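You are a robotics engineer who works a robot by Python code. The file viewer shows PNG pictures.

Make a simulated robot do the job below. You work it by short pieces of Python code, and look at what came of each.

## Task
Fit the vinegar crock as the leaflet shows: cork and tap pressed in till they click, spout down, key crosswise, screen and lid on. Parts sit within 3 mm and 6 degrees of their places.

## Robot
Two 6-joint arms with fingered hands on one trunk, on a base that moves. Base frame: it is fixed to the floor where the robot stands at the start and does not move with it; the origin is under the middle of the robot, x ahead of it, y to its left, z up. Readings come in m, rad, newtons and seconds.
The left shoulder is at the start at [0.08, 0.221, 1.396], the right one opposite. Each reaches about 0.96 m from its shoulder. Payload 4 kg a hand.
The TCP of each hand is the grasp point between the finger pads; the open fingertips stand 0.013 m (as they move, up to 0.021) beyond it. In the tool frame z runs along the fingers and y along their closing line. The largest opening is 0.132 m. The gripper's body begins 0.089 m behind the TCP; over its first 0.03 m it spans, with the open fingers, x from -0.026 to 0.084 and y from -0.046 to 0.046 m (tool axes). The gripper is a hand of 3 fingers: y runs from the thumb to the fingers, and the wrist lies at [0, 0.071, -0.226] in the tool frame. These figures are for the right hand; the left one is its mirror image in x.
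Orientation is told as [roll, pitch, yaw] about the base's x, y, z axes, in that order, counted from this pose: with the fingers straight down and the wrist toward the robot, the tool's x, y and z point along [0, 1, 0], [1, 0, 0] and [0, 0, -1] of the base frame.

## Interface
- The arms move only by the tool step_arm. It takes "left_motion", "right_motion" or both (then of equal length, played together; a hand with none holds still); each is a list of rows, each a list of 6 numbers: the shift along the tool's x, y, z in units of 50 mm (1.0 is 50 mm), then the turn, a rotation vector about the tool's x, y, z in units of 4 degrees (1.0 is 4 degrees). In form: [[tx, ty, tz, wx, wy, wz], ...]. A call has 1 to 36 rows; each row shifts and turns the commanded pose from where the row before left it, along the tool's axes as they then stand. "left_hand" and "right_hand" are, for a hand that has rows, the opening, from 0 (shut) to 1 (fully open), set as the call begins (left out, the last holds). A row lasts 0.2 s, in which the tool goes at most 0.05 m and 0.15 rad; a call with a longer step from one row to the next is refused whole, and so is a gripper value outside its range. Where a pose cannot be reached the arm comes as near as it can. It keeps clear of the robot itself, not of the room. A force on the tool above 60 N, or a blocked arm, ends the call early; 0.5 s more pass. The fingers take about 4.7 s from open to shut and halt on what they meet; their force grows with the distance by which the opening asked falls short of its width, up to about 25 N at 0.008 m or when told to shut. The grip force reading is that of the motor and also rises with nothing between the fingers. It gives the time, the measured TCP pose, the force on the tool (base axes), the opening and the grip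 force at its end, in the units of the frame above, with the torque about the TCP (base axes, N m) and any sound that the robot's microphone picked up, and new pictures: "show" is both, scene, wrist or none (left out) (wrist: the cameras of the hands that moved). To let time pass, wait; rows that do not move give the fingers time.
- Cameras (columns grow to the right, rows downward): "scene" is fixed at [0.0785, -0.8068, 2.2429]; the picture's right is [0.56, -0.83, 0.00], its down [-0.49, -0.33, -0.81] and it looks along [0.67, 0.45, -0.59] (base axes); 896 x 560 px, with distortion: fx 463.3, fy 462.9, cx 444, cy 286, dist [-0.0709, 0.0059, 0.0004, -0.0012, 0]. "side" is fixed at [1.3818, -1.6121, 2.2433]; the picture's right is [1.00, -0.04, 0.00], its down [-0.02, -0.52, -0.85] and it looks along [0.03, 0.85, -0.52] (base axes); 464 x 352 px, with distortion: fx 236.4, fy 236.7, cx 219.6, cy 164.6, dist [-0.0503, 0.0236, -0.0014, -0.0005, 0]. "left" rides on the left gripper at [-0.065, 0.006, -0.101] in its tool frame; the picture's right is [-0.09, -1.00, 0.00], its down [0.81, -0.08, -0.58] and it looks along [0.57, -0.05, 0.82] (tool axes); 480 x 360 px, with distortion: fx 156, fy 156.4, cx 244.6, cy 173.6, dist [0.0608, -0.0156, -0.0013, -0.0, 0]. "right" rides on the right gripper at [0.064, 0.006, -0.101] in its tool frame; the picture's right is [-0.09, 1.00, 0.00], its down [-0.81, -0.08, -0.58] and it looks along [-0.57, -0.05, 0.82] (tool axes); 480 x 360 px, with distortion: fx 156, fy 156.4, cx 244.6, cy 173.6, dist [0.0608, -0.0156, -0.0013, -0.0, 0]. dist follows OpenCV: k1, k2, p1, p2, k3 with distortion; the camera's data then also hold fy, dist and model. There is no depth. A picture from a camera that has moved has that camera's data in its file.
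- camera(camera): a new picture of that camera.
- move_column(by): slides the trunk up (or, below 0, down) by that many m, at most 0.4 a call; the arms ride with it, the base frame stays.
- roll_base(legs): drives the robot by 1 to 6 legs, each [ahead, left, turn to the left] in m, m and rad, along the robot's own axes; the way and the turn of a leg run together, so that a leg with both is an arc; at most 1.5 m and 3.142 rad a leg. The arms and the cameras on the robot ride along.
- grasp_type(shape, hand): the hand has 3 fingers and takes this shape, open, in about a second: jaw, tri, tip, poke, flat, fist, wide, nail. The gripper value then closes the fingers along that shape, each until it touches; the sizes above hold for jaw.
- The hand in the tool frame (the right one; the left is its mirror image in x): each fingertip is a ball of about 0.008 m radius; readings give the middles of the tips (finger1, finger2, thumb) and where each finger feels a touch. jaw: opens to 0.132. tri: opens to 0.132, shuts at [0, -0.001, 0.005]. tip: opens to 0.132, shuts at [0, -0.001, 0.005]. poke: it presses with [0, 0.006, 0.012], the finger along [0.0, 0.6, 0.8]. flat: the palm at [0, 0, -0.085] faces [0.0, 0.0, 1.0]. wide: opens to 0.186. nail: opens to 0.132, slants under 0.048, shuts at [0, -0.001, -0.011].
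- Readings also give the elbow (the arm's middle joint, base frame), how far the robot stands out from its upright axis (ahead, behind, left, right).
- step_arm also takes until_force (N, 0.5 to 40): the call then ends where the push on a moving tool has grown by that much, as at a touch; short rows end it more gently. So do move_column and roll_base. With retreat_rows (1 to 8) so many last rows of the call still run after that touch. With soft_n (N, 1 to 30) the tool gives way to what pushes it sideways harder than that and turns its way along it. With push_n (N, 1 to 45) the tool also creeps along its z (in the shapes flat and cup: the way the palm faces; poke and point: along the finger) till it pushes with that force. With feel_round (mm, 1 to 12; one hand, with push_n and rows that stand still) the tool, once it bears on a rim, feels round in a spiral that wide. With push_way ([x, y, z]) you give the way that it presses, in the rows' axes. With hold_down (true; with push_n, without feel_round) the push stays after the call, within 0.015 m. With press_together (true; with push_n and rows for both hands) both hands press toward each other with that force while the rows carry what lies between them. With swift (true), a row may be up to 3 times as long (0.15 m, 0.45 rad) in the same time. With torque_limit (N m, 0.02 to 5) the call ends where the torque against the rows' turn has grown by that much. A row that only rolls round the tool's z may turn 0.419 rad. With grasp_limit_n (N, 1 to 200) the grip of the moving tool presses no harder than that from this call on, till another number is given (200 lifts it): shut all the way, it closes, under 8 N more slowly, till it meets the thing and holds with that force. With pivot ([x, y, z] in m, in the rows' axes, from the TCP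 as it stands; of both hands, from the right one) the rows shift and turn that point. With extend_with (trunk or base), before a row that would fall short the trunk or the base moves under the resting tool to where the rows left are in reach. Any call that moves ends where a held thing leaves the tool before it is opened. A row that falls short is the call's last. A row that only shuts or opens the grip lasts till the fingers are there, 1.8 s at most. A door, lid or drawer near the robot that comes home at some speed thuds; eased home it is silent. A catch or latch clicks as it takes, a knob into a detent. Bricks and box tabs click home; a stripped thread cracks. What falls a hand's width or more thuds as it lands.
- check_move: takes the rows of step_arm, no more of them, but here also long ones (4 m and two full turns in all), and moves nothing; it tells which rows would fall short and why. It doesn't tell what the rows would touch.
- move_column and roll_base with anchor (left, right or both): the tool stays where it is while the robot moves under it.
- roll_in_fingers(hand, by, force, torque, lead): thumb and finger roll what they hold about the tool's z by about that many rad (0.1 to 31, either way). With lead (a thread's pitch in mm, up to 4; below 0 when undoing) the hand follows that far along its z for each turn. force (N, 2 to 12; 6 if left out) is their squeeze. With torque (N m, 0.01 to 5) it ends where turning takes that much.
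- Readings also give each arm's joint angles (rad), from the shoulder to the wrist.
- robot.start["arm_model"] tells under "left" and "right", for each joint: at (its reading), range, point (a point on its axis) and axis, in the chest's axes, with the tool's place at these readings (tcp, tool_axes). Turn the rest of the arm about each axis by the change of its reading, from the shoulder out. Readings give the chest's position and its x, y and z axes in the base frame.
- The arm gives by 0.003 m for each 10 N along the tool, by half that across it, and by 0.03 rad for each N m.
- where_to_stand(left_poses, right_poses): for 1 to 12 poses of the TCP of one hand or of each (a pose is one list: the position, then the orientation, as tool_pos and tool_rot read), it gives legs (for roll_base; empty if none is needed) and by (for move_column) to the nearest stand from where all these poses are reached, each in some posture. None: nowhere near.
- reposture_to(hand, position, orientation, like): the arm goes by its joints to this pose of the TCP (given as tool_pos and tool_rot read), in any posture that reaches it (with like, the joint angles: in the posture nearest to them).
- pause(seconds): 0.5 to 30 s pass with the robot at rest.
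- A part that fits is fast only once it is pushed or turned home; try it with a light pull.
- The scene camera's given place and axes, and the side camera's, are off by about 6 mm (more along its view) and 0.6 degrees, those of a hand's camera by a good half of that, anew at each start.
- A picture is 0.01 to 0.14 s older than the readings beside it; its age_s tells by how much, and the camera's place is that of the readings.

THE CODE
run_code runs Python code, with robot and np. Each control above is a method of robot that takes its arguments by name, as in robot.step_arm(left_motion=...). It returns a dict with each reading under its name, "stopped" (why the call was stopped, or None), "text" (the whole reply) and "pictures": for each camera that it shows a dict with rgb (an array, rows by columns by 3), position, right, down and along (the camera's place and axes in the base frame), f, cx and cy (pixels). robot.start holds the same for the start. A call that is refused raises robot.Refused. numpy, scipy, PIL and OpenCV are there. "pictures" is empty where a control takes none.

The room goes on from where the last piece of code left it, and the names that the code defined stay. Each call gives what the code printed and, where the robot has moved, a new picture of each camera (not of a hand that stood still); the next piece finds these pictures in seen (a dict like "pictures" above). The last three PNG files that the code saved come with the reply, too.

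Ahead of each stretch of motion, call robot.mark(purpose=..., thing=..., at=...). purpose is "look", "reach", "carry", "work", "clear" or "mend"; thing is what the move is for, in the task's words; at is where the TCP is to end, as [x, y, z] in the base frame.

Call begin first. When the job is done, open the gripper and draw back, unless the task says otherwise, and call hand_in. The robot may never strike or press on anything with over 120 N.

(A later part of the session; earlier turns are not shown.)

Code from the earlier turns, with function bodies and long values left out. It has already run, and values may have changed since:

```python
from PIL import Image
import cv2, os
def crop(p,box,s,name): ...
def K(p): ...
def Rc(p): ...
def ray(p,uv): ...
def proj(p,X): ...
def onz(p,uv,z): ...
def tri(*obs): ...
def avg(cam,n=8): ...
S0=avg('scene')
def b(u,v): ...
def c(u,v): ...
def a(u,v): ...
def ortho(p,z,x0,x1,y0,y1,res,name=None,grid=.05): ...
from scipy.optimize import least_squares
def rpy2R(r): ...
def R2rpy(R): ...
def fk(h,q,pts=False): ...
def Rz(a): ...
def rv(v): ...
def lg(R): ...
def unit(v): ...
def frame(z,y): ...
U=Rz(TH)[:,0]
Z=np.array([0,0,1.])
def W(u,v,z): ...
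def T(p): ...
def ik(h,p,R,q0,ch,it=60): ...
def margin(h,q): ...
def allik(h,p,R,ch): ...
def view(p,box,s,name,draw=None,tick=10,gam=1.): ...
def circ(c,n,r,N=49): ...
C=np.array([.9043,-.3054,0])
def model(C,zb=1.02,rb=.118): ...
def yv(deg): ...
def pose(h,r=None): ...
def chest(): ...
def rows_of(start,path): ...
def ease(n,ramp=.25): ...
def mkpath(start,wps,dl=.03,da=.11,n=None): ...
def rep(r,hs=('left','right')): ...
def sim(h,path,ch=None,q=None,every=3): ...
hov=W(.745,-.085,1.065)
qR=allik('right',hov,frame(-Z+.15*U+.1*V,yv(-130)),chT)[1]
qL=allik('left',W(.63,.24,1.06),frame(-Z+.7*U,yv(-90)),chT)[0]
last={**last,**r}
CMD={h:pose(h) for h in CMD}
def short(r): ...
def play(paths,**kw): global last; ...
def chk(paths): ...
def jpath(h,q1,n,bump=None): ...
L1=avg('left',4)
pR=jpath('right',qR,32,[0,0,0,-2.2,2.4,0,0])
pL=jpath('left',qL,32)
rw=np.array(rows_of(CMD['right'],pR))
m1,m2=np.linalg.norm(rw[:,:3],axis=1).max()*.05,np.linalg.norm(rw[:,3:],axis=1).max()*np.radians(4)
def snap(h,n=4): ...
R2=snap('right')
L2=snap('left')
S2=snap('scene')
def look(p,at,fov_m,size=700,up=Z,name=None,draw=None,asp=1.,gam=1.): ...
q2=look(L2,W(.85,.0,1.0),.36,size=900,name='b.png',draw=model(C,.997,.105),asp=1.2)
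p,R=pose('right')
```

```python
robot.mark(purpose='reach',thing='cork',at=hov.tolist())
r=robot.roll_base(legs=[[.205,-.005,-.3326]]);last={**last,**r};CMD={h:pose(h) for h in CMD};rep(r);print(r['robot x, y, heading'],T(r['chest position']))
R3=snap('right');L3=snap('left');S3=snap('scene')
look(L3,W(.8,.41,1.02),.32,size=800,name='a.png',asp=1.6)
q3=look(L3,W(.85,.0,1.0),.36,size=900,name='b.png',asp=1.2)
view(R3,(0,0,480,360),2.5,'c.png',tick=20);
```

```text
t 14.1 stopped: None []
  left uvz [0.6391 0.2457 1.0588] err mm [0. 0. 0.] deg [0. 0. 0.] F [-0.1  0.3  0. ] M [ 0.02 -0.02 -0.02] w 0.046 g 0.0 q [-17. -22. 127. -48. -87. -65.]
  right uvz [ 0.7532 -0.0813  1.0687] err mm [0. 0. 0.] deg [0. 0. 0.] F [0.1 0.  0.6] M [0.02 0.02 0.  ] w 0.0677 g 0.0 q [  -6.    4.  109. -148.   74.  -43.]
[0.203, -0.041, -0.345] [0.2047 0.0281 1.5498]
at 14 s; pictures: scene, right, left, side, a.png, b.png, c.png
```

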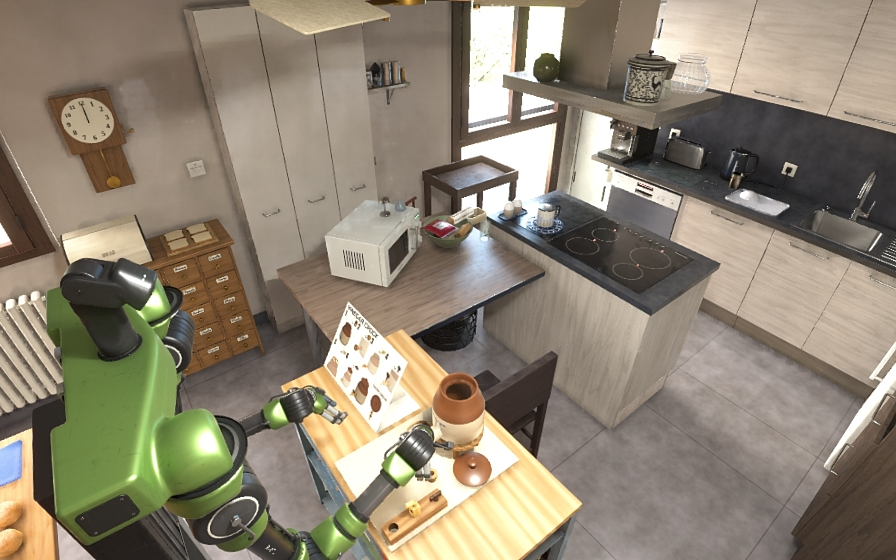

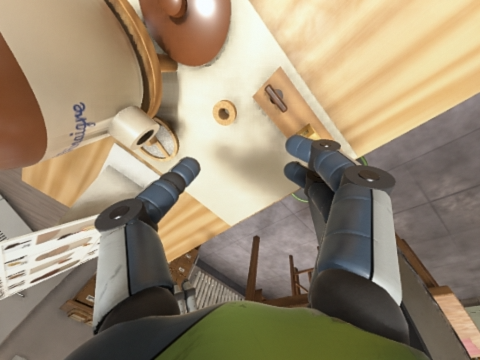

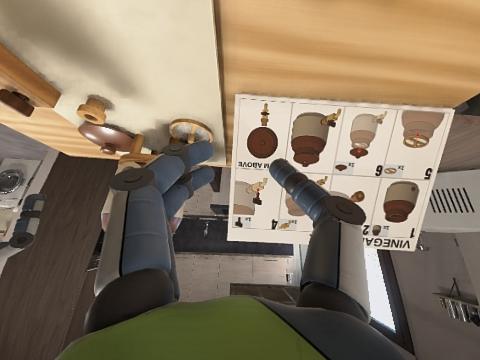

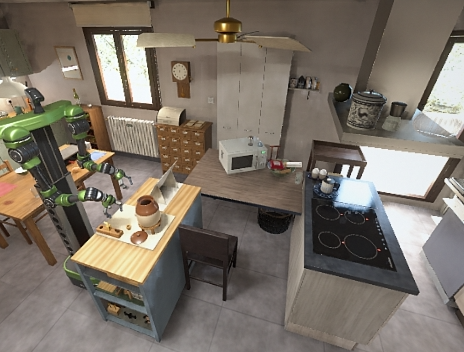

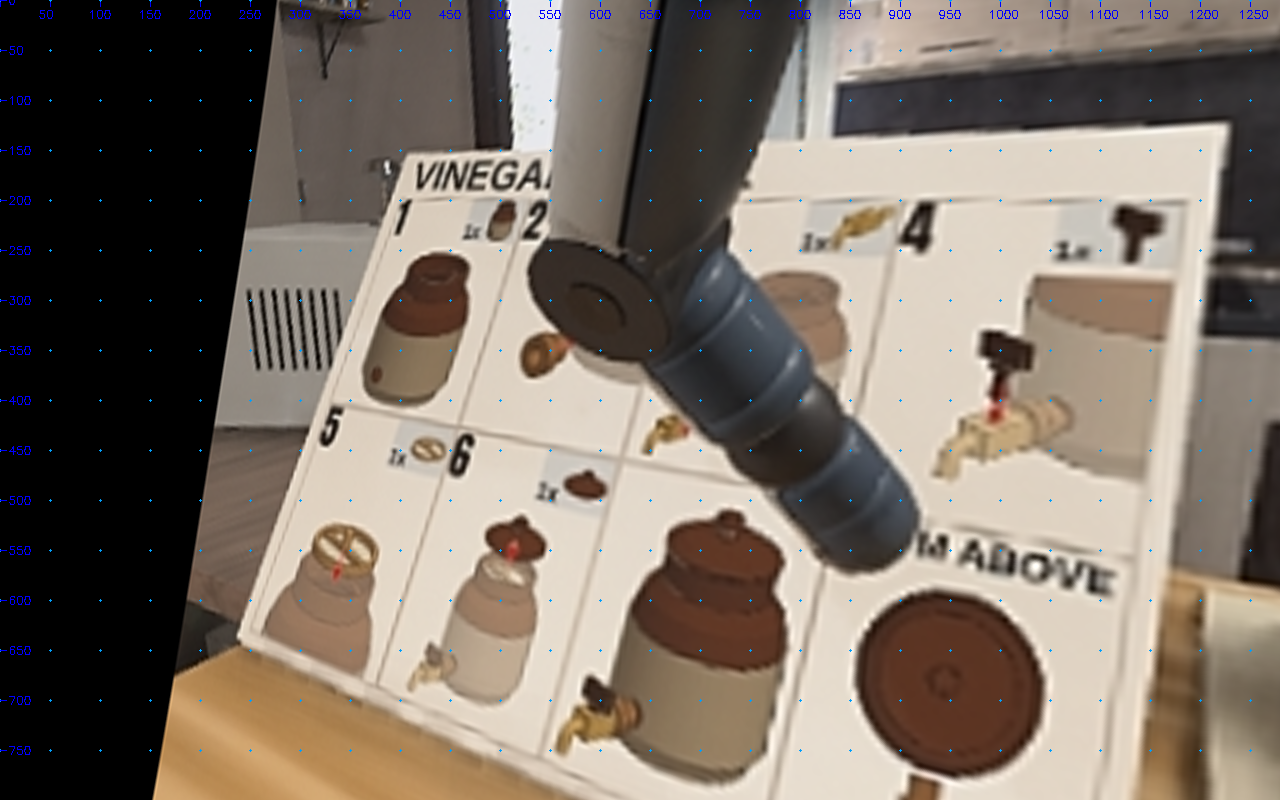

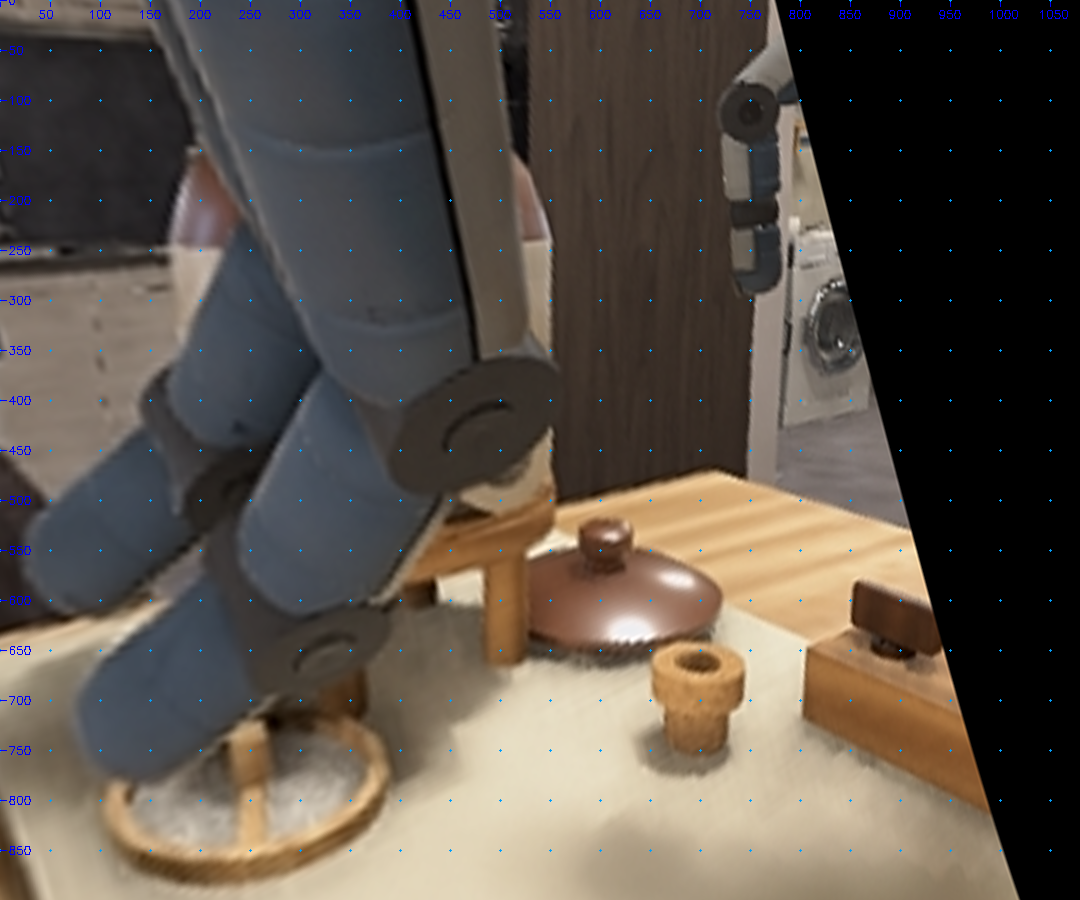

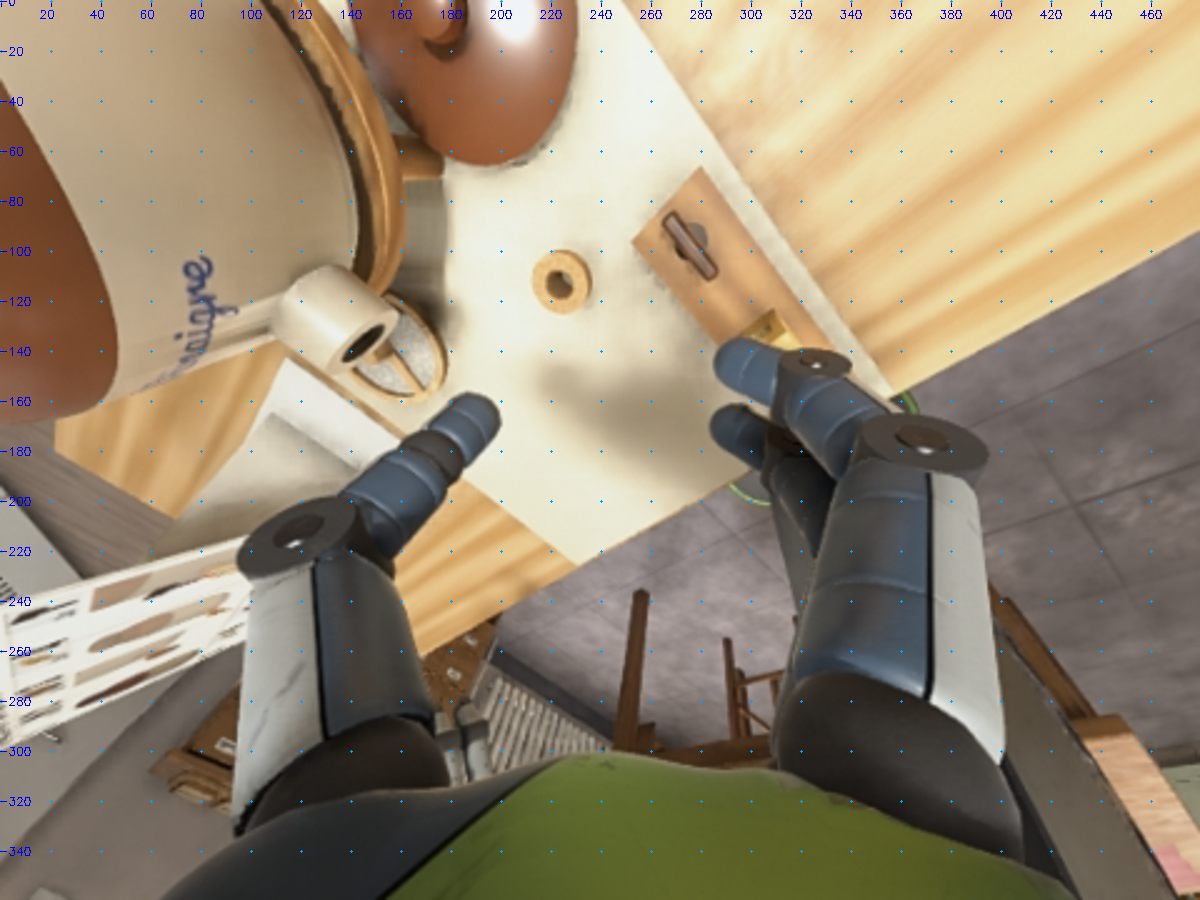

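```python
view(R3,(100,70,320,170),6,'a.png',tick=10)
src=np.float32([[415,251],[227.5,240],[235,93],[453,108]])
H=cv2.getPerspectiveTransform(src,np.float32([[0,0],[1200,0],[1200,850],[0,850]]))
Image.fromarray(cv2.warpPerspective(L3['rgb'],H,(1200,850),flags=cv2.INTER_LANCZOS4)).save('b.png')
def tr(n,*o):
    X,e=tri(*o);print(n,T(X),(np.array(e)*1e3).round(1));return X
tr('cork',(R3,(223.5,112.5)),(q3,(698,661)))
tr('cork',(R3,(223.5,112.5)),(q2,(697,672)))
tr('cork',(R3,(223.5,112.5)),(S0,(431,472.8)))
tr('boss',(R3,(144.5,137)),(q2,(498,445)))
tr('boss',(R3,(144.5,137)),(S0,(430.4,434.75)))
tr('key',(R3,(267,85)),(q3,(857,583)))
tr('rack corner',(R3,(252.5,96)),(q3,(806,649)))
tr('scr',(R3,(151,140)),(q3,(250,727)))
p,R=pose('right');print(last['right_fingertips']);print(proj(q3,p+R@last['right_fingertips'][2]))
tips=lambda h,pp:[circ(pp['tool'][0]+pp['tool'][1]@t,pp['tool'][0]+pp['tool'][1]@t-pp['position'],.008) for t in last[h+'_fingertips']]
im1=view(R3,(160,120,330,200),6,None,tips('right',R3));im2=view(L3,(160,120,330,200),6,None,tips('left',L3));Image.fromarray(np.vstack([im1,im2])).save('c.png')
```

```text
cork [ 0.7992 -0.0424  0.9153] [0.2 0.2]
cork [ 0.7989 -0.043   0.916 ] [0.3 0.3]
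cork [ 0.8024 -0.0454  0.9055] [6.8 6.8]
boss [0.8438 0.0213 1.0041] [0.3 0.3]
boss [ 0.8294 -0.0178  1.0449] [0.8 0.8]
key [ 0.7795 -0.1177  0.9374] [0.7 0.7]
rack corner [ 0.7837 -0.0914  0.9125] [0.5 0.5]
scr [0.8712 0.1163 0.9042] [3.5 3.5]
[[0.0125, 0.0414, 0.0058], [-0.0112, 0.0416, 0.0054], [-0.0006, -0.0426, 0.0047]]
[[764.4955 275.9768]]
at 14 s; pictures: a.png, b.png, c.png
```

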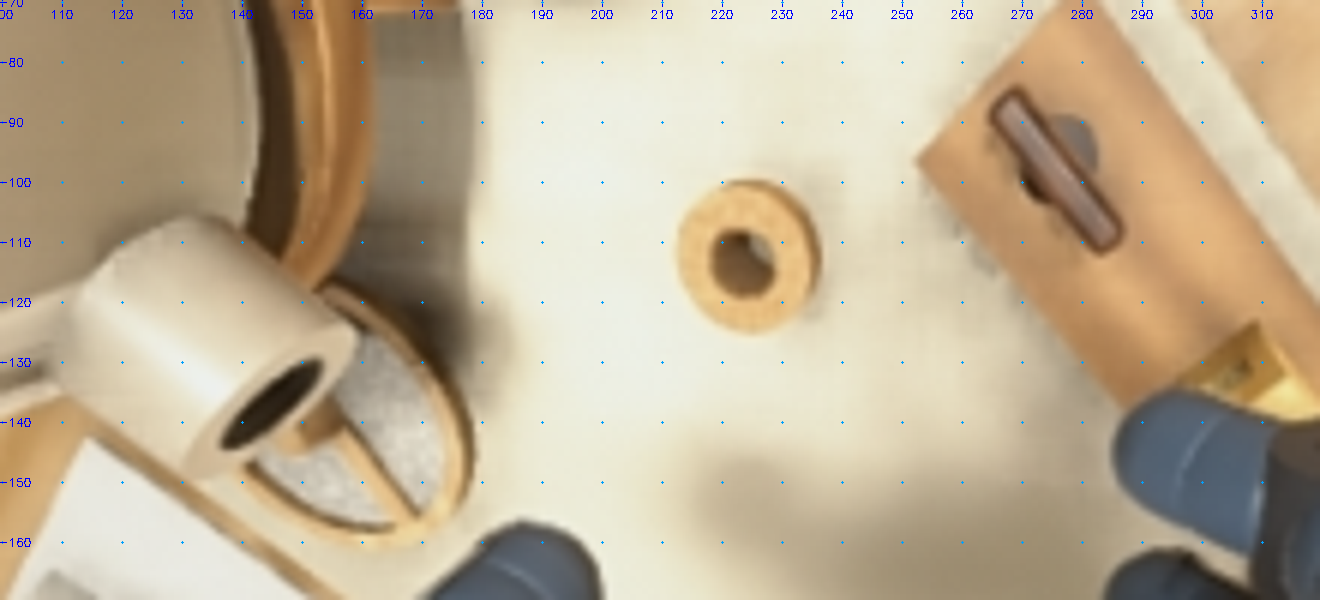

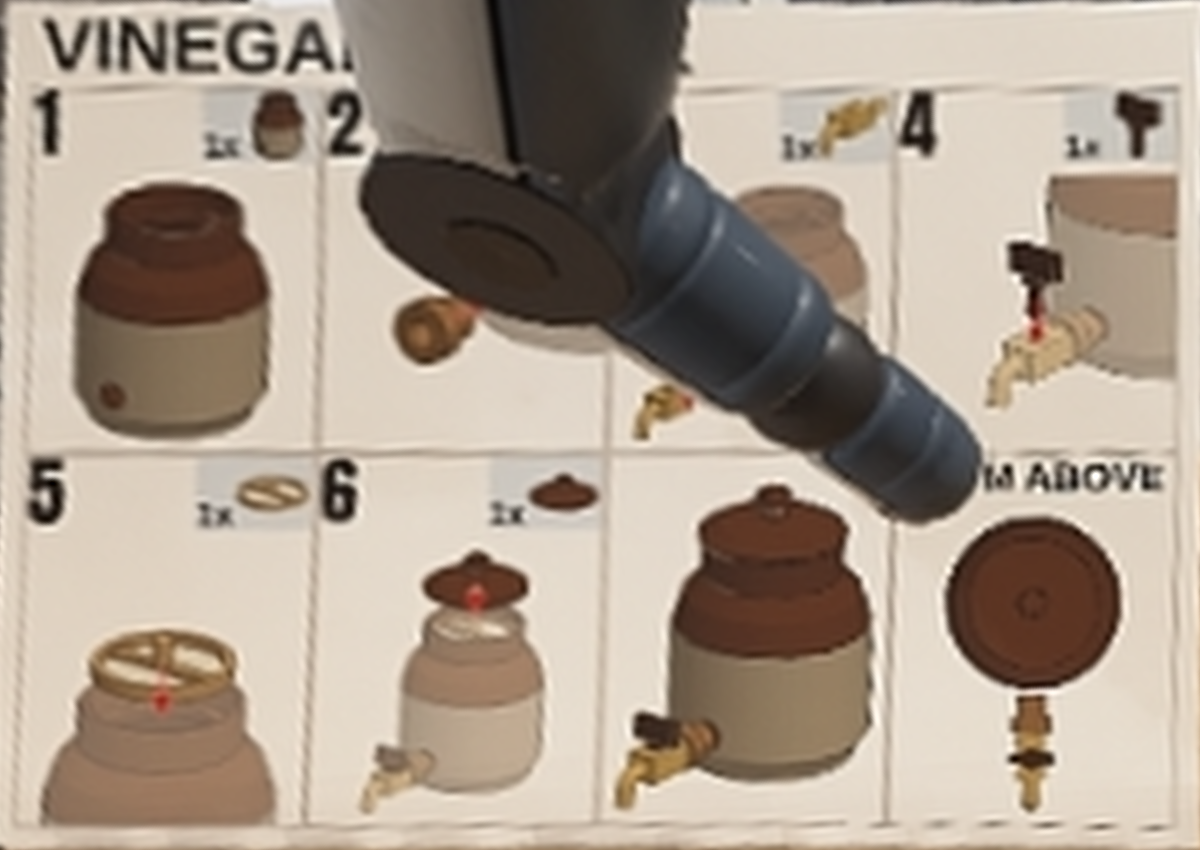

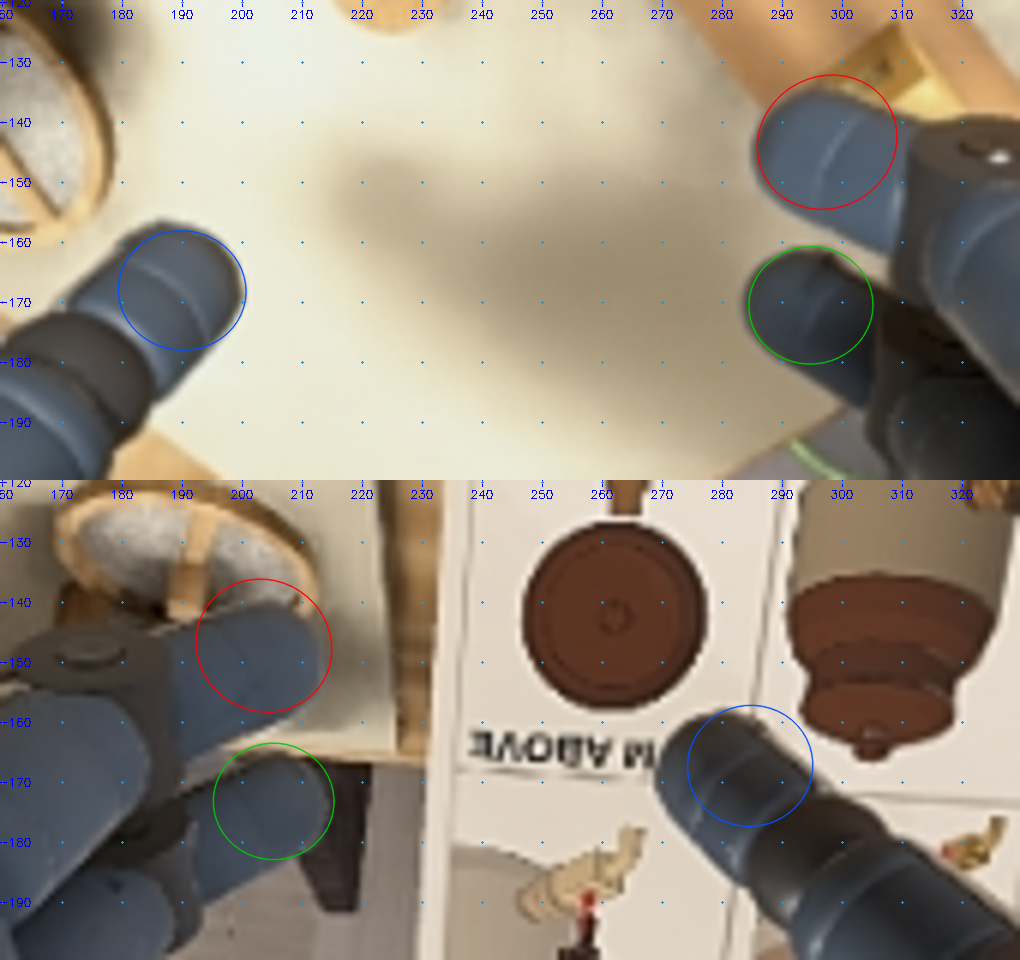

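```python
from scipy.ndimage import map_coordinates, gaussian_filter
def edges(p,uv,rng):
    t=np.gradient(uv,axis=0);t/=np.linalg.norm(t,axis=1)[:,None]+1e-12;n=np.c_[t[:,1],-t[:,0]]
    s=np.arange(-rng-.6,rng+.61,.1);Q=uv[:,None]+s[None,:,None]*n[:,None]
    if 'fl' not in p: p['fl']=[gaussian_filter(p['rgb'][...,c].astype(float),.5) for c in range(3)]
    I=np.stack([map_coordinates(f,[Q[...,1],Q[...,0]],order=1,mode='nearest') for f in p['fl']],-1)
    G=np.linalg.norm(I[:,12:]-I[:,:-12],axis=-1);s=s[6:-6];k=(G*np.exp(-.35*(s/rng)**2)).argmax(1) if rng>1.6 else G.argmax(1)
    g=G[np.arange(len(k)),k];w=np.clip(g/20,0,1)*((k>0)&(k<len(s)-1))
    return uv+s[k][:,None]*n,n,w
def efit(x0,fn,views,rngs=(3,2,1.5,1.5),prior=None,scale=1e-3):
    x=np.array(x0,float)
    for rg in rngs:
        E=[[edges(p,proj(p,L),rg) for L in fn(x,p)] for p in views]
        def res(x):
            r=[((proj(p,L)-e[0])*e[1]).sum(1)*e[2] for p,Ep in zip(views,E) for L,e in zip(fn(x,p),Ep)]
            return np.concatenate(r+([prior(x)] if prior else []))
        s=least_squares(res,x,loss='cauchy',f_scale=.4,x_scale='jac');x=s.x
    try: sd=np.sqrt(np.diag(np.linalg.inv(s.jac.T@s.jac)))*.4
    except Exception: sd=None
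    print('fit',x,'sd',sd,'med res',np.median(np.abs(s.fun)).round(2));return x
def arc(c,n,r,p,a0=-180,a1=180,N=30):
    # angle 0 = side nearest to the camera
    n=unit(n);d=p['position']-c;a_=unit(d-n*(d@n));b_=np.cross(n,a_);t=np.radians(np.linspace(a0,a1,N))
    return c+r*(np.outer(np.cos(t),a_)+np.outer(np.sin(t),b_))
def sil(c,n,r,p,t0,t1,N=8):
    n=unit(n);d=p['position']-c;d=d-n*(d@n);D=np.linalg.norm(d);a_=d/D;b_=np.cross(n,a_);cs=min(r/D,.99);sn=np.sqrt(1-cs*cs)
    return [c+r*(cs*a_+s*sn*b_)+np.outer(np.linspace(t0,t1,N),n) for s in(1,-1)]
def corkfn(x,p):
    c=W(*x[:3]);rf,rb,hf,rs,hh=x[3:]
    if p is R3: return [arc(c,Z,rf,p,80,280),arc(c,Z,rb,p)]
    return [arc(c,Z,rf,p,100,260,14),arc(c,Z,rb,p,N=16),arc(c-hf*Z,Z,rf,p,-80,80,14),arc(c-hh*Z,Z,rs,p,-80,80,12)]+sil(c,Z,rf,p,-.002,-hf+.002)+sil(c,Z,rs,p,-hf-.008,-hh+.002)
xc=efit([.7992,-.0424,.9153,.017,.0075,.013,.012,.034],corkfn,[R3,L3])
def bossfn(x,p):
    c=W(*x[:3]);n=yv(x[3]);ri,ro=x[4:6];cc=W(x[6],x[7],0)
    if p is R3: return [arc(c,n,ri,p),arc(c,n,ro,p,100,260,14)]+sil(c,n,ro,p,.003,.024,14)+[arc(cc+x[8]*Z,Z,x[9],p,-45,5,25)]
    return [arc(c,n,ri,p),arc(cc+x[8]*Z,Z,x[9],p,-60,50)]+sil(cc,Z,x[10],p,1.135,1.155)
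xb=efit([.8438,.0213,1.0041,0,.0128,.022,.953,.022,1.08,.08,.057],bossfn,[R3,L2],rngs=(5,3,2,1.5))
def multi(name,items,size=500):
    ims=[]
    for p,at,fov,up,dr in items:
        q=look(p,at,fov,size,up);ims.append(view(q,(0,0,size,size),1,None,dr,tick=0))
    Image.fromarray(np.hstack(ims)).save(name)
multi('a.png',[(p,W(*xc[:3])-.01*Z,.07,Z,corkfn(xc,p)) for p in(R3,L3)])
multi('b.png',[(R3,W(*xb[:3])+.03*U+.02*Z,.2,Z,bossfn(xb,R3)),(L2,W(.9,.02,1.06),.26,Z,bossfn(xb,L2))],650)
```

```text
fit [ 0.7983 -0.0413  0.9158  0.0185  0.0089  0.014   0.0132  0.0349] sd [0.0001 0.0001 0.0002 0.0001 0.0002 0.0005 0.0002 0.0006] med res 0.19
fit [       0.8434        0.021         1.0033       -1.384         0.0131
        0.0225  7751473.1962 -2908734.9322  -238858.6431  1234069.9707
      575.2375] sd [1.1228e-04 1.8976e-04 2.1409e-04 4.9588e-01 1.4626e-04 1.1505e-04
 2.7232e+11 1.0219e+11 8.3914e+09 4.3354e+10 2.0208e+07] med res 0.07
at 14 s; pictures: a.png, b.png
```

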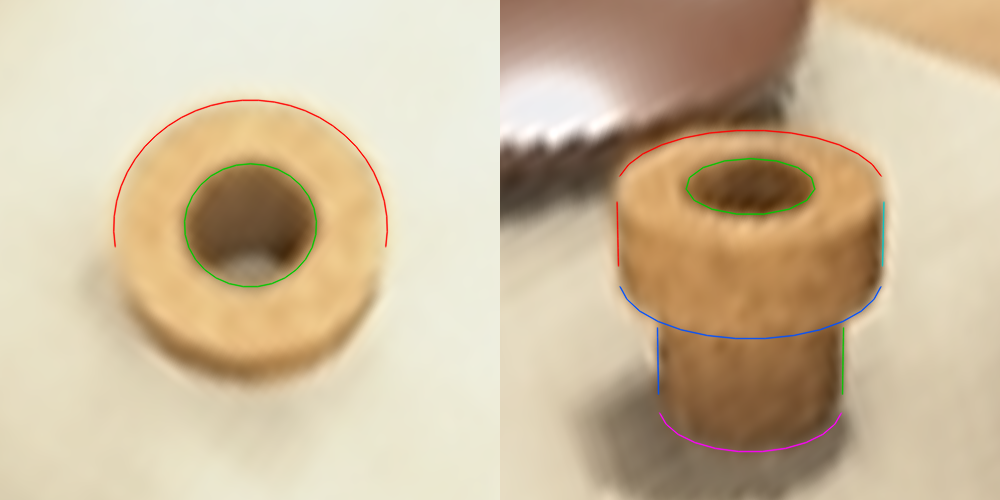

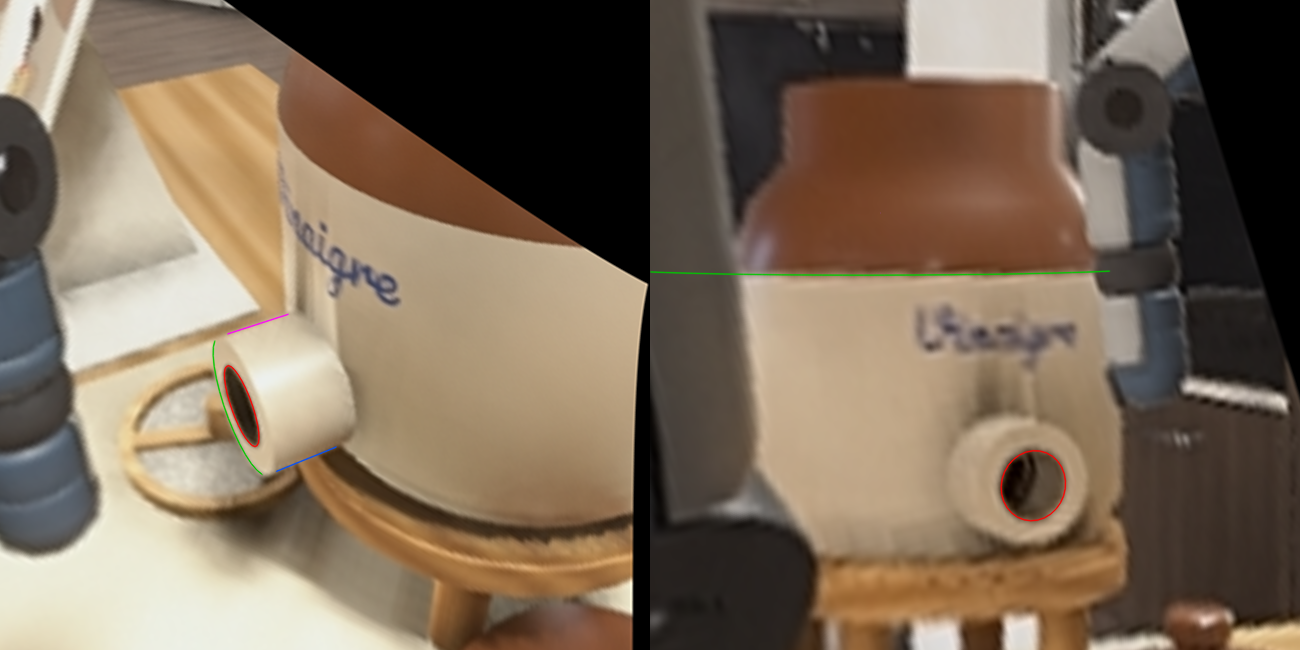

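```python
def intool(p,uv,x):
    o,d=ray(p,uv);tp,tR=p['tool'];o=tR.T@(o-tp);d=tR.T@d;return o+d*(x-o[0])/d[0]
print('w=.067',intool(R3,(119,212),.011),intool(R3,(369,175),.023),intool(R3,(326,145),.021),intool(R3,(172,182),.004),intool(R3,(140,325),.0),intool(R3,(360,310),.012))
print('w=.046',intool(L3,(345,209),-.011),intool(L3,(132,177),-.023),intool(L3,(175,148),-.021))
def handpts(h,w):
    s=1 if h=='right' else -1;out=[];yt=w/2+.008;yk=.0565+(w-.046)*.36
    for x,sg in((.012,1),(-.012,1),(0,-1)):
        ch_=np.array([[x,sg*yt,.005,.008],[x,sg*(yt+yk)/2+sg*.003,-.012,.0105],[x,sg*(yk+.003),-.040,.0145],[x,sg*.034,-.088,.014]])
        for a_,b_ in zip(ch_,ch_[1:]): out+=list(np.linspace(a_,b_,5))
    for x in(-.012,.012):
        for y in(-.03,0,.03): out+=[[x,y,-.104,.018],[x,y,-.122,.018]]
    out+=[[s*.072,.006,-.112,.016],[s*.05,.006,-.125,.008],[0,.01,-.15,.04],[0,.035,-.183,.04],[0,.071,-.226,.052]]
    return np.array(out)
def sd_cyl(P_,c,n,r,t0,t1):
    d=P_-c;t=d@n;rr=np.linalg.norm(d-np.outer(t,n),axis=1)-r;tt=np.maximum(t0-t,t-t1)
    return np.minimum(np.maximum(rr,tt),0)+np.hypot(np.maximum(rr,0),np.maximum(tt,0))
def sd_box(P_,lo,hi):
    q=np.maximum(np.array(lo)-T(P_),T(P_)-np.array(hi));return np.linalg.norm(np.maximum(q,0),axis=1)+np.minimum(q.max(1),0)
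BO=W(*xb[:3]);AX=yv(xb[3]);CC=BO+.108*AX;CC[2]=0
OBS={'crock':lambda P_:np.minimum(sd_cyl(P_,CC,Z,.081,.96,1.115),sd_cyl(P_,CC,Z,.06,.96,1.162)),'stand':lambda P_:sd_cyl(P_,CC,Z,.092,.88,.972),'boss':lambda P_:sd_cyl(P_,BO,AX,.0225,0,.04),
'table':lambda P_:sd_box(P_,(.56,-.42,0),(1.12,.62,.881)),'rack':lambda P_:sd_box(P_,(.58,-.145,.88),(.785,-.088,.913)),'key':lambda P_:sd_box(P_,(.738,-.123,.91),(.782,-.112,.938)),'tap':lambda P_:sd_box(P_,(.645,-.131,.91),(.70,-.101,.99)),
'leaflet':lambda P_:np.maximum(sd_box(P_,(.745,.21,.88),(.95,.64,1.17)),-((T(P_)[:,0]-.745)*.92-(P_[:,2]-.881)*.39))}
def clear(h,path,w,skip=()):
    Hp=handpts(h,w);res={}
    for i,(p,R) in enumerate(path):
        P_=Hp[:,:3]@R.T+p
        for k,f in OBS.items():
            if k in skip: continue
            d=f(P_)-Hp[:,3];j=d.argmin()
            if k not in res or d[j]<res[k][0]: res[k]=(d[j],i,j)
    print('clear',h,{k:(round(v[0]*1e3),v[1],int(v[2])) for k,v in res.items() if v[0]<.05})
CK=W(*xc[:3])
for yaw in(-90,-100,-110,-120,-170,-180):
    print(yaw,end=' ');clear('right',[(CK+Z*dz,frame(-Z,yv(yaw))) for dz in np.linspace(0,.12,13)],.052)
Lobs=(W(.765,.125,1.065),frame(yv(-60)*np.cos(np.radians(27))-Z*np.sin(np.radians(27)),yv(-150)))
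pL=mkpath(CMD['left'],[Lobs]);sim('left',pL);clear('left',pL,.046)
```

```text
w=.067 [ 0.011  -0.0573 -0.0494] [ 0.023  0.053 -0.05 ] [ 0.021   0.0506 -0.0174] [ 0.004  -0.0465 -0.0189] [ 0.     -0.0308 -0.087 ] [ 0.012  0.031 -0.088]
w=.046 [-0.011  -0.048  -0.0473] [-0.023   0.0472 -0.0493] [-0.021   0.0421 -0.0178]
-90 clear right {'crock': (7, 0, 57), 'stand': (41, 0, 57), 'boss': (17, 0, 51), 'table': (22, 0, 0), 'rack': (-1, 0, 17), 'key': (3, 0, 23)}
-100 clear right {'crock': (17, 0, 57), 'stand': (36, 0, 39), 'boss': (14, 0, 51), 'table': (22, 0, 0), 'rack': (1, 0, 17), 'key': (5, 0, 23)}
-110 clear right {'crock': (29, 0, 57), 'stand': (26, 0, 39), 'boss': (9, 3, 39), 'table': (22, 0, 0), 'rack': (3, 0, 2), 'key': (4, 0, 8)}
-120 clear right {'crock': (27, 1, 39), 'stand': (16, 0, 39), 'boss': (0, 3, 39), 'table': (22, 0, 0), 'rack': (-1, 0, 2), 'key': (4, 0, 8), 'tap': (44, 0, 24)}
-170 clear right {'crock': (9, 1, 39), 'stand': (-2, 0, 39), 'boss': (13, 0, 45), 'table': (22, 0, 0), 'rack': (19, 0, 3), 'key': (36, 0, 8), 'tap': (40, 0, 9)}
-180 clear right {'crock': (14, 1, 39), 'stand': (3, 0, 39), 'boss': (16, 0, 45), 'table': (22, 0, 0), 'rack': (26, 0, 2), 'key': (46, 0, 8), 'tap': (46, 0, 9)}
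0 [0.643 0.242 1.059] wrist [0.508 0.178 1.243] elbow [0.18 0.28 1.19] [-17. -22. 127. -47. -85. -66.] 0.0002
3 [0.673 0.214 1.06 ] wrist [0.51  0.196 1.231] elbow [0.18 0.27 1.19] [-12. -23. 126. -39. -67. -73.] 0.0000
6 [0.708 0.18  1.062] wrist [0.529 0.223 1.21 ] elbow [0.19 0.26 1.19] [ -5. -21. 121. -22. -46. -89.] 0.0000
9 [0.743 0.146 1.064] wrist [0.569 0.25  1.185] elbow [0.22 0.25 1.18] [   1.  -15.  112.   11.  -33. -122.] 0.0001
12 [0.765 0.125 1.065] wrist [0.603 0.264 1.167] elbow [0.26 0.25 1.17] [   3.   -9.  105.   36.  -32. -147.] 0.0000
margin 19.7 max step 12.9
clear left {'leaflet': (15, 12, 39)}
at 14 s; pictures: none, as the robot has not moved
```

```python
def handpts(h,w):
    s=1 if h=='right' else -1;out=[];yt=w/2+.008;yk=.048+(w-.046)*.33
    for x,sg in((.012,1),(-.012,1),(0,-1)):
        ch_=np.array([[x,sg*yt,.005,.008],[x,sg*(yt+.011),-.018,.011],[x,sg*yk,-.049,.0145],[x,sg*.032,-.088,.014]])
        for a_,b_ in zip(ch_,ch_[1:]): out+=list(np.linspace(a_,b_,5))
    for x in(-.012,.012):
        for y in(-.03,0,.03): out+=[[x,y,-.104,.018],[x,y,-.122,.018]]
    out+=[[s*.072,.006,-.112,.016],[s*.05,.006,-.125,.008],[0,.01,-.15,.04],[0,.035,-.183,.04],[0,.071,-.226,.052]]
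    return np.array(out)
Rk=frame(-Z,yv(-115))
clear('right',[(CK+Z*dz,Rk) for dz in np.linspace(0,.05,6)],.052)
Lobs=(W(.755,.122,1.06),Lobs[1])
pR=mkpath(CMD['right'],[(CK+W(-.012,-.012,.075),Rk),(CK+Z*.028,Rk)],n=13);pL=mkpath(CMD['left'],[Lobs],n=13)
clear('right',pR,.06);clear('left',pL,.046);sim('right',pR,every=6)
if chk({'right':pR,'left':pL}):
    robot.mark(purpose='reach',thing='cork',at=CK.tolist())
    r=play({'right':pR,'left':pL},right_hand=.052/.132)
    R4=snap('right');L4=snap('left')
    multi('a.png',[(R4,CK-.01*Z,.09,Z,corkfn(xc,R4)+tips('right',R4)),(L4,BO,.1,Z,[circ(BO,AX,.0131),circ(BO,AX,.0225)])],600)
```

```text
clear right {'crock': (35, 0, 57), 'stand': (26, 0, 39), 'boss': (9, 3, 39), 'table': (22, 0, 0), 'rack': (4, 0, 1), 'key': (13, 0, 6)}
clear right {'crock': (35, 12, 57), 'stand': (28, 12, 37), 'boss': (8, 12, 39), 'table': (50, 12, 0), 'rack': (20, 12, 0), 'key': (20, 12, 3), 'tap': (45, 4, 15)}
clear left {'leaflet': (32, 12, 37)}
0 [ 0.755 -0.08   1.065] wrist [ 0.679 -0.155  1.276] elbow [ 0.35 -0.19  1.18] [  -6.    5.  107. -148.   74.  -44.] 0.0001
6 [ 0.782 -0.057  1.003] wrist [ 0.745 -0.123  1.226] elbow [ 0.41 -0.17  1.2 ] [  -9.   14.   87. -147.   76.  -55.] 0.0000
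12 [ 0.798 -0.041  0.944] wrist [ 0.768 -0.105  1.169] elbow [ 0.43 -0.17  1.21] [ -11.   18.   71. -146.   68.  -62.] 0.0001
margin 15.9 max step 4.1
check: every row is in reach
t 17.1 stopped: None [("left joints allow a turn about the tool's z of", [0.175, -5.934]), ("right joints allow a turn about the tool's z of", [0.524, -1.745])]
  right uvz [ 0.7991 -0.0413  0.9438] err mm [0.8 0.  0. ] deg [-0.  -0.1  0.1] F [ 1.  -0.6 -1. ] M [0.03 0.01 0.  ] w 0.0518 g 0.1 q [ -11.   18.   72. -145.   69.  -61.]
  left uvz [0.7547 0.1251 1.0577] err mm [-0.3  3.1 -2.3] deg [ 0.2 -0.1 -0.1] F [ 0.3 -0.3 -0.5] M [-0.01 -0.    0.01] w 0.046 g 0.1 q [   3.  -12.  106.   37.  -31. -149.]
at 17 s; pictures: scene, right, left, side, a.png
```

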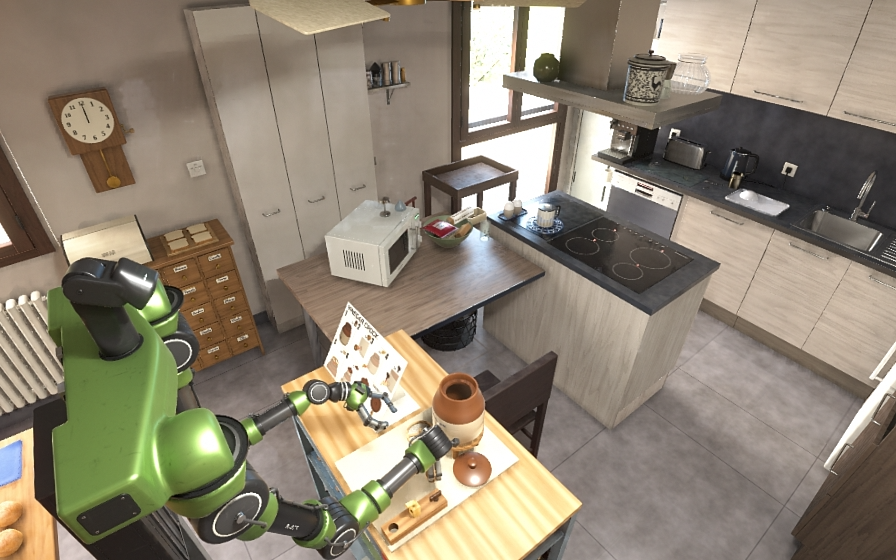

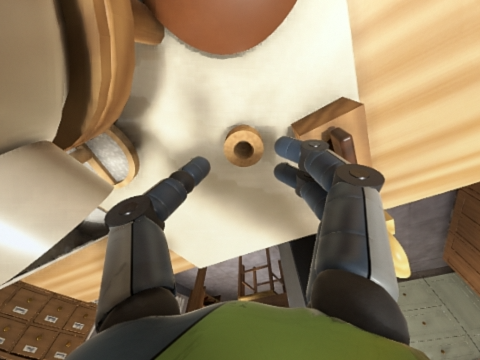

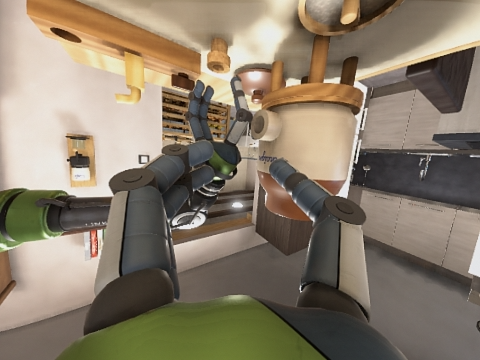

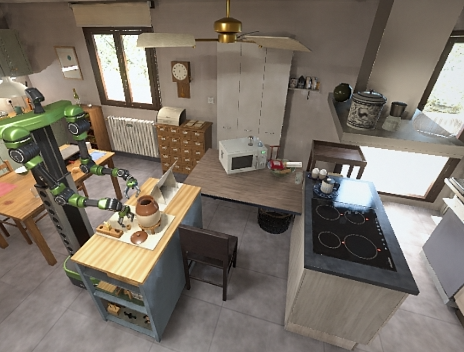

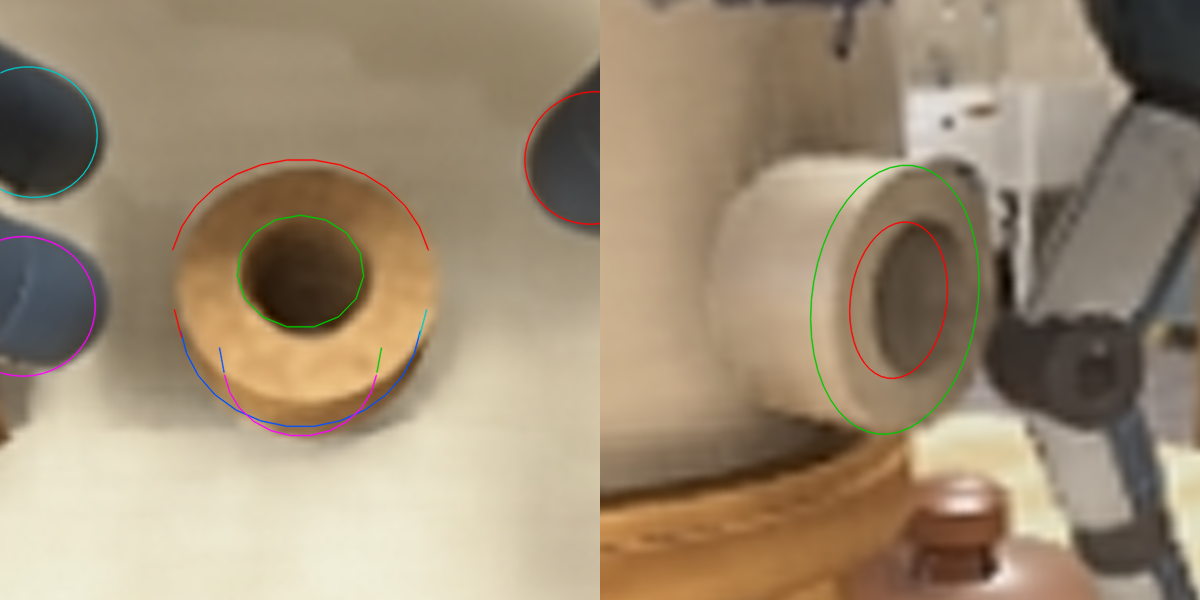

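```python
q=look(L4,CK+.01*Z,.12,800,name='a.png',draw=corkfn(xc,L4)+[circ(R4['tool'][0]+R4['tool'][1]@t,CK-L4['position'],.008) for t in last['right_fingertips']],asp=1.3)
qt=look(L4,W(.70,-.117,.94),.15,800,name='b.png',asp=1.7)
def cf(x,p):
    c=W(*x[:3]);return [arc(c,Z,x[3],p,80,280),arc(c,Z,x[4],p)]
x4=efit(np.r_[xc[:3],.018,.009],cf,[R3,R4])
p,R=pose('right');print(R.T@(W(*x4[:3])-p),last['right_fingertips'])
```

```text
fit [ 0.7985 -0.0403  0.9129  0.0186  0.0091] sd [0.0001 0.0001 0.0004 0.0001 0.0001] med res 0.19
[-0.001  -0.0007  0.0309] [[0.0122, 0.0335, 0.0053], [-0.0115, 0.0328, 0.005], [-0.0003, -0.0353, 0.0044]]
at 17 s; pictures: a.png, b.png
```

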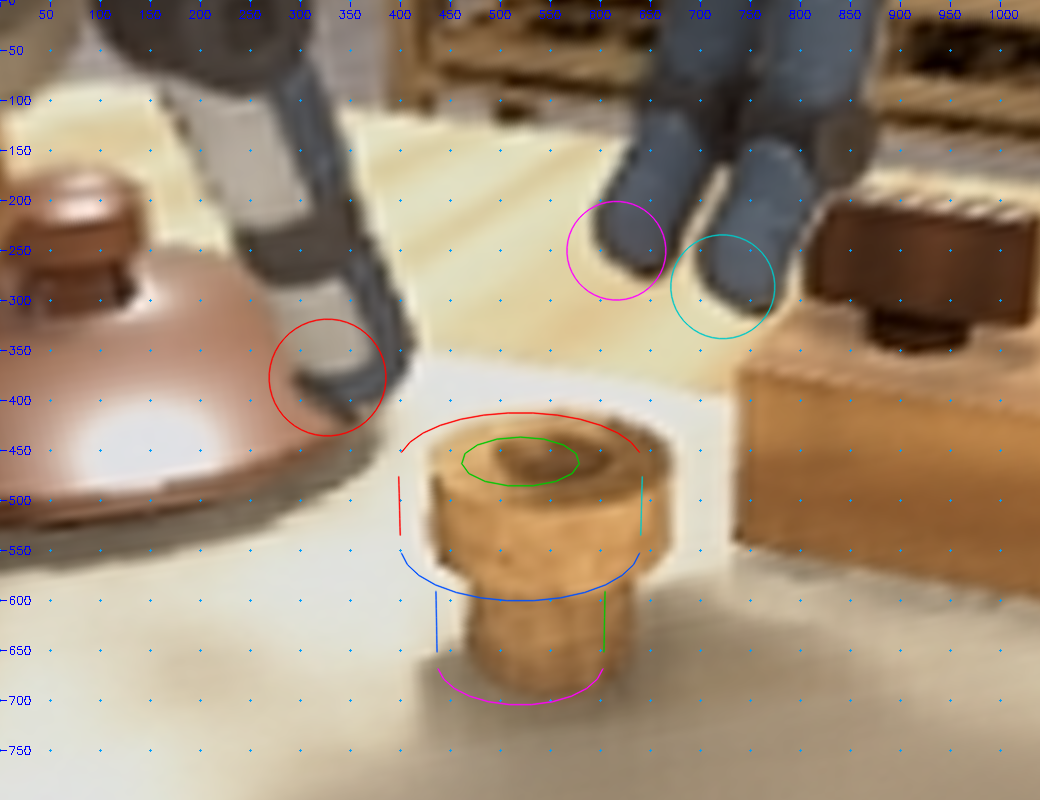

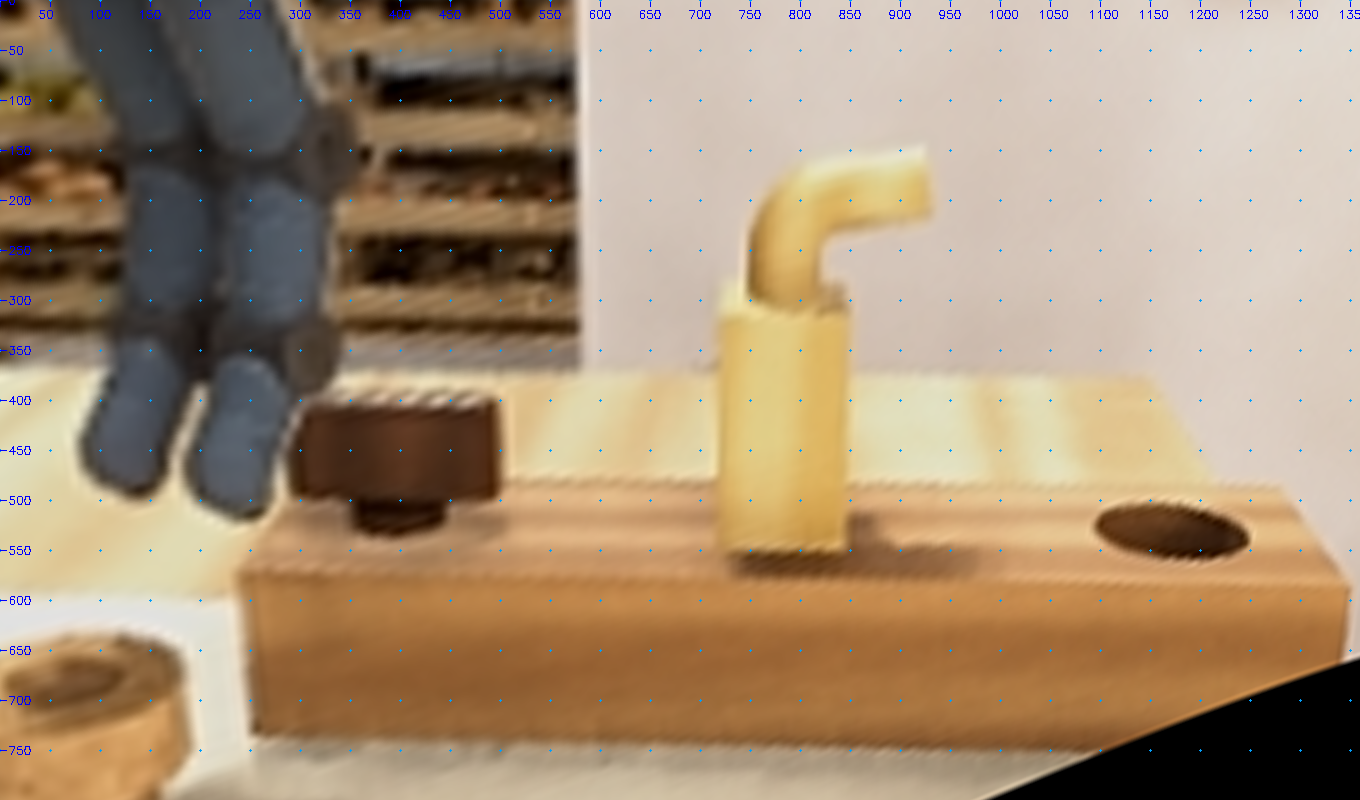

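```python
def rel(h,d,tool=False,rot=None):
    p,R=CMD[h];return (p+(R@np.array(d) if tool else np.array(d)),R if rot is None else rot@R)
def still(h,n): return [CMD[h]]*n
tg=rel('right',[-.001,-.0007,.0303],True)
robot.mark(purpose='reach',thing='cork',at=tg[0].tolist())
r=play({'right':mkpath(CMD['right'],[tg],n=4)})
if r['ok']:
    r=play({'right':still('right',2)},right_hand=0.,grasp_limit_n=20);print(r['text'])
    R5=snap('right');L5=snap('left')
    multi('a.png',[(R5,CK-.01*Z,.09,Z,tips('right',R5)),(L5,CK,.1,Z,[])],600)
```

```text
t 18.4 stopped: None [("right joints allow a turn about the tool's z of", [0.524, -1.396])]
  right uvz [ 0.7983 -0.0411  0.9118] err mm [ 0.6 -0.9 -1.7] deg [-0.  -0.1  0.1] F [-0.5  0.8  0.6] M [-0.02  0.    0.01] w 0.0518 g 0.0 q [ -11.   19.   66. -144.   64.  -65.]
t 20.4 stopped: None [('left_mean force', [0.11, 0.09, -0.02]), ('right_mean force', [-0.15, -0.19, -0.02]), ('right_touch', [[0.0081, 0.0181, 0.0048], [-0.0089, 0.0184, 0.0044], [0.0002, -0.0153, 0.0034]]), ("right joints allow a turn about the tool's z of", [0.524, -1.396])]
  right uvz [ 0.7982 -0.0412  0.9117] err mm [ 0.5 -0.9 -1.8] deg [ 0.1 -0.1  0.1] F [ 0.1  0.4 -0.7] M [ 0.01 -0.02  0.01] w 0.0299 g 16.4 q [ -11.   19.   66. -144.   64.  -65.]
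time_s: 20.4
left_tool_pos: [0.7545, -0.1273, 1.0575]
left_tool_rot: [1.096, 0.001, -2.952]
left_ft_force: [-0.2, 0.5, 0.8]
left_mean force: [0.11, 0.09, -0.02]
left_ft_torque: [0.0, -0.01, -0.01]
left_gripper_width: 0.046
left_finger_force: 0.1
left_shape: jaw
left_fingertips: [[-0.0117, 0.0312, 0.0049], [0.0118, 0.0314, 0.0053], [-0.0006, -0.0318, 0.0041]]
left_joint angles: [0.059, -0.202, 0.0, 1.847, 0.654, -0.543, -2.595]
left_elbow: [0.3155, 0.1511, 1.1737]
right_tool_pos: [0.7413, -0.2988, 0.9117]
right_tool_rot: [0.001, 0.002, -2.337]
right_ft_force: [0.2, 0.4, -0.7]
right_mean force: [-0.15, -0.19, -0.02]
right_ft_torque: [0.0, -0.02, 0.01]
right_gripper_width: 0.0299
right_finger_force: 16.4
right_shape: jaw
right_fingertips: [[0.0127, 0.0219, 0.0052], [-0.0129, 0.0226, 0.0056], [0.0001, -0.0215, 0.0028]]
right_touch: [[0.0081, 0.0181, 0.0048], [-0.0089, 0.0184, 0.0044], [0.0002, -0.0153, 0.0034]]
right_joint angles: [-0.19, 0.328, 0.0, 1.152, -2.515, 1.114, -1.134]
right_elbow: [0.3567, -0.2969, 1.2086]
right joints allow a turn about the tool's z of: [0.524, -1.396]
trunk travel left (down, up): [-0.803, 0.037]
robot x, y, heading: [0.203, -0.041, -0.345]
stands out: [0.679, 0.29, 0.301, 0.304]
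chest position: [0.2035, -0.0409, 1.5508]
chest axes: [[0.9422, -0.3351, -0.0021], [0.3351, 0.9422, -0.0002], [0.002, -0.0005, 1.0]]
at 20 s; pictures: scene, right, side, a.png
```

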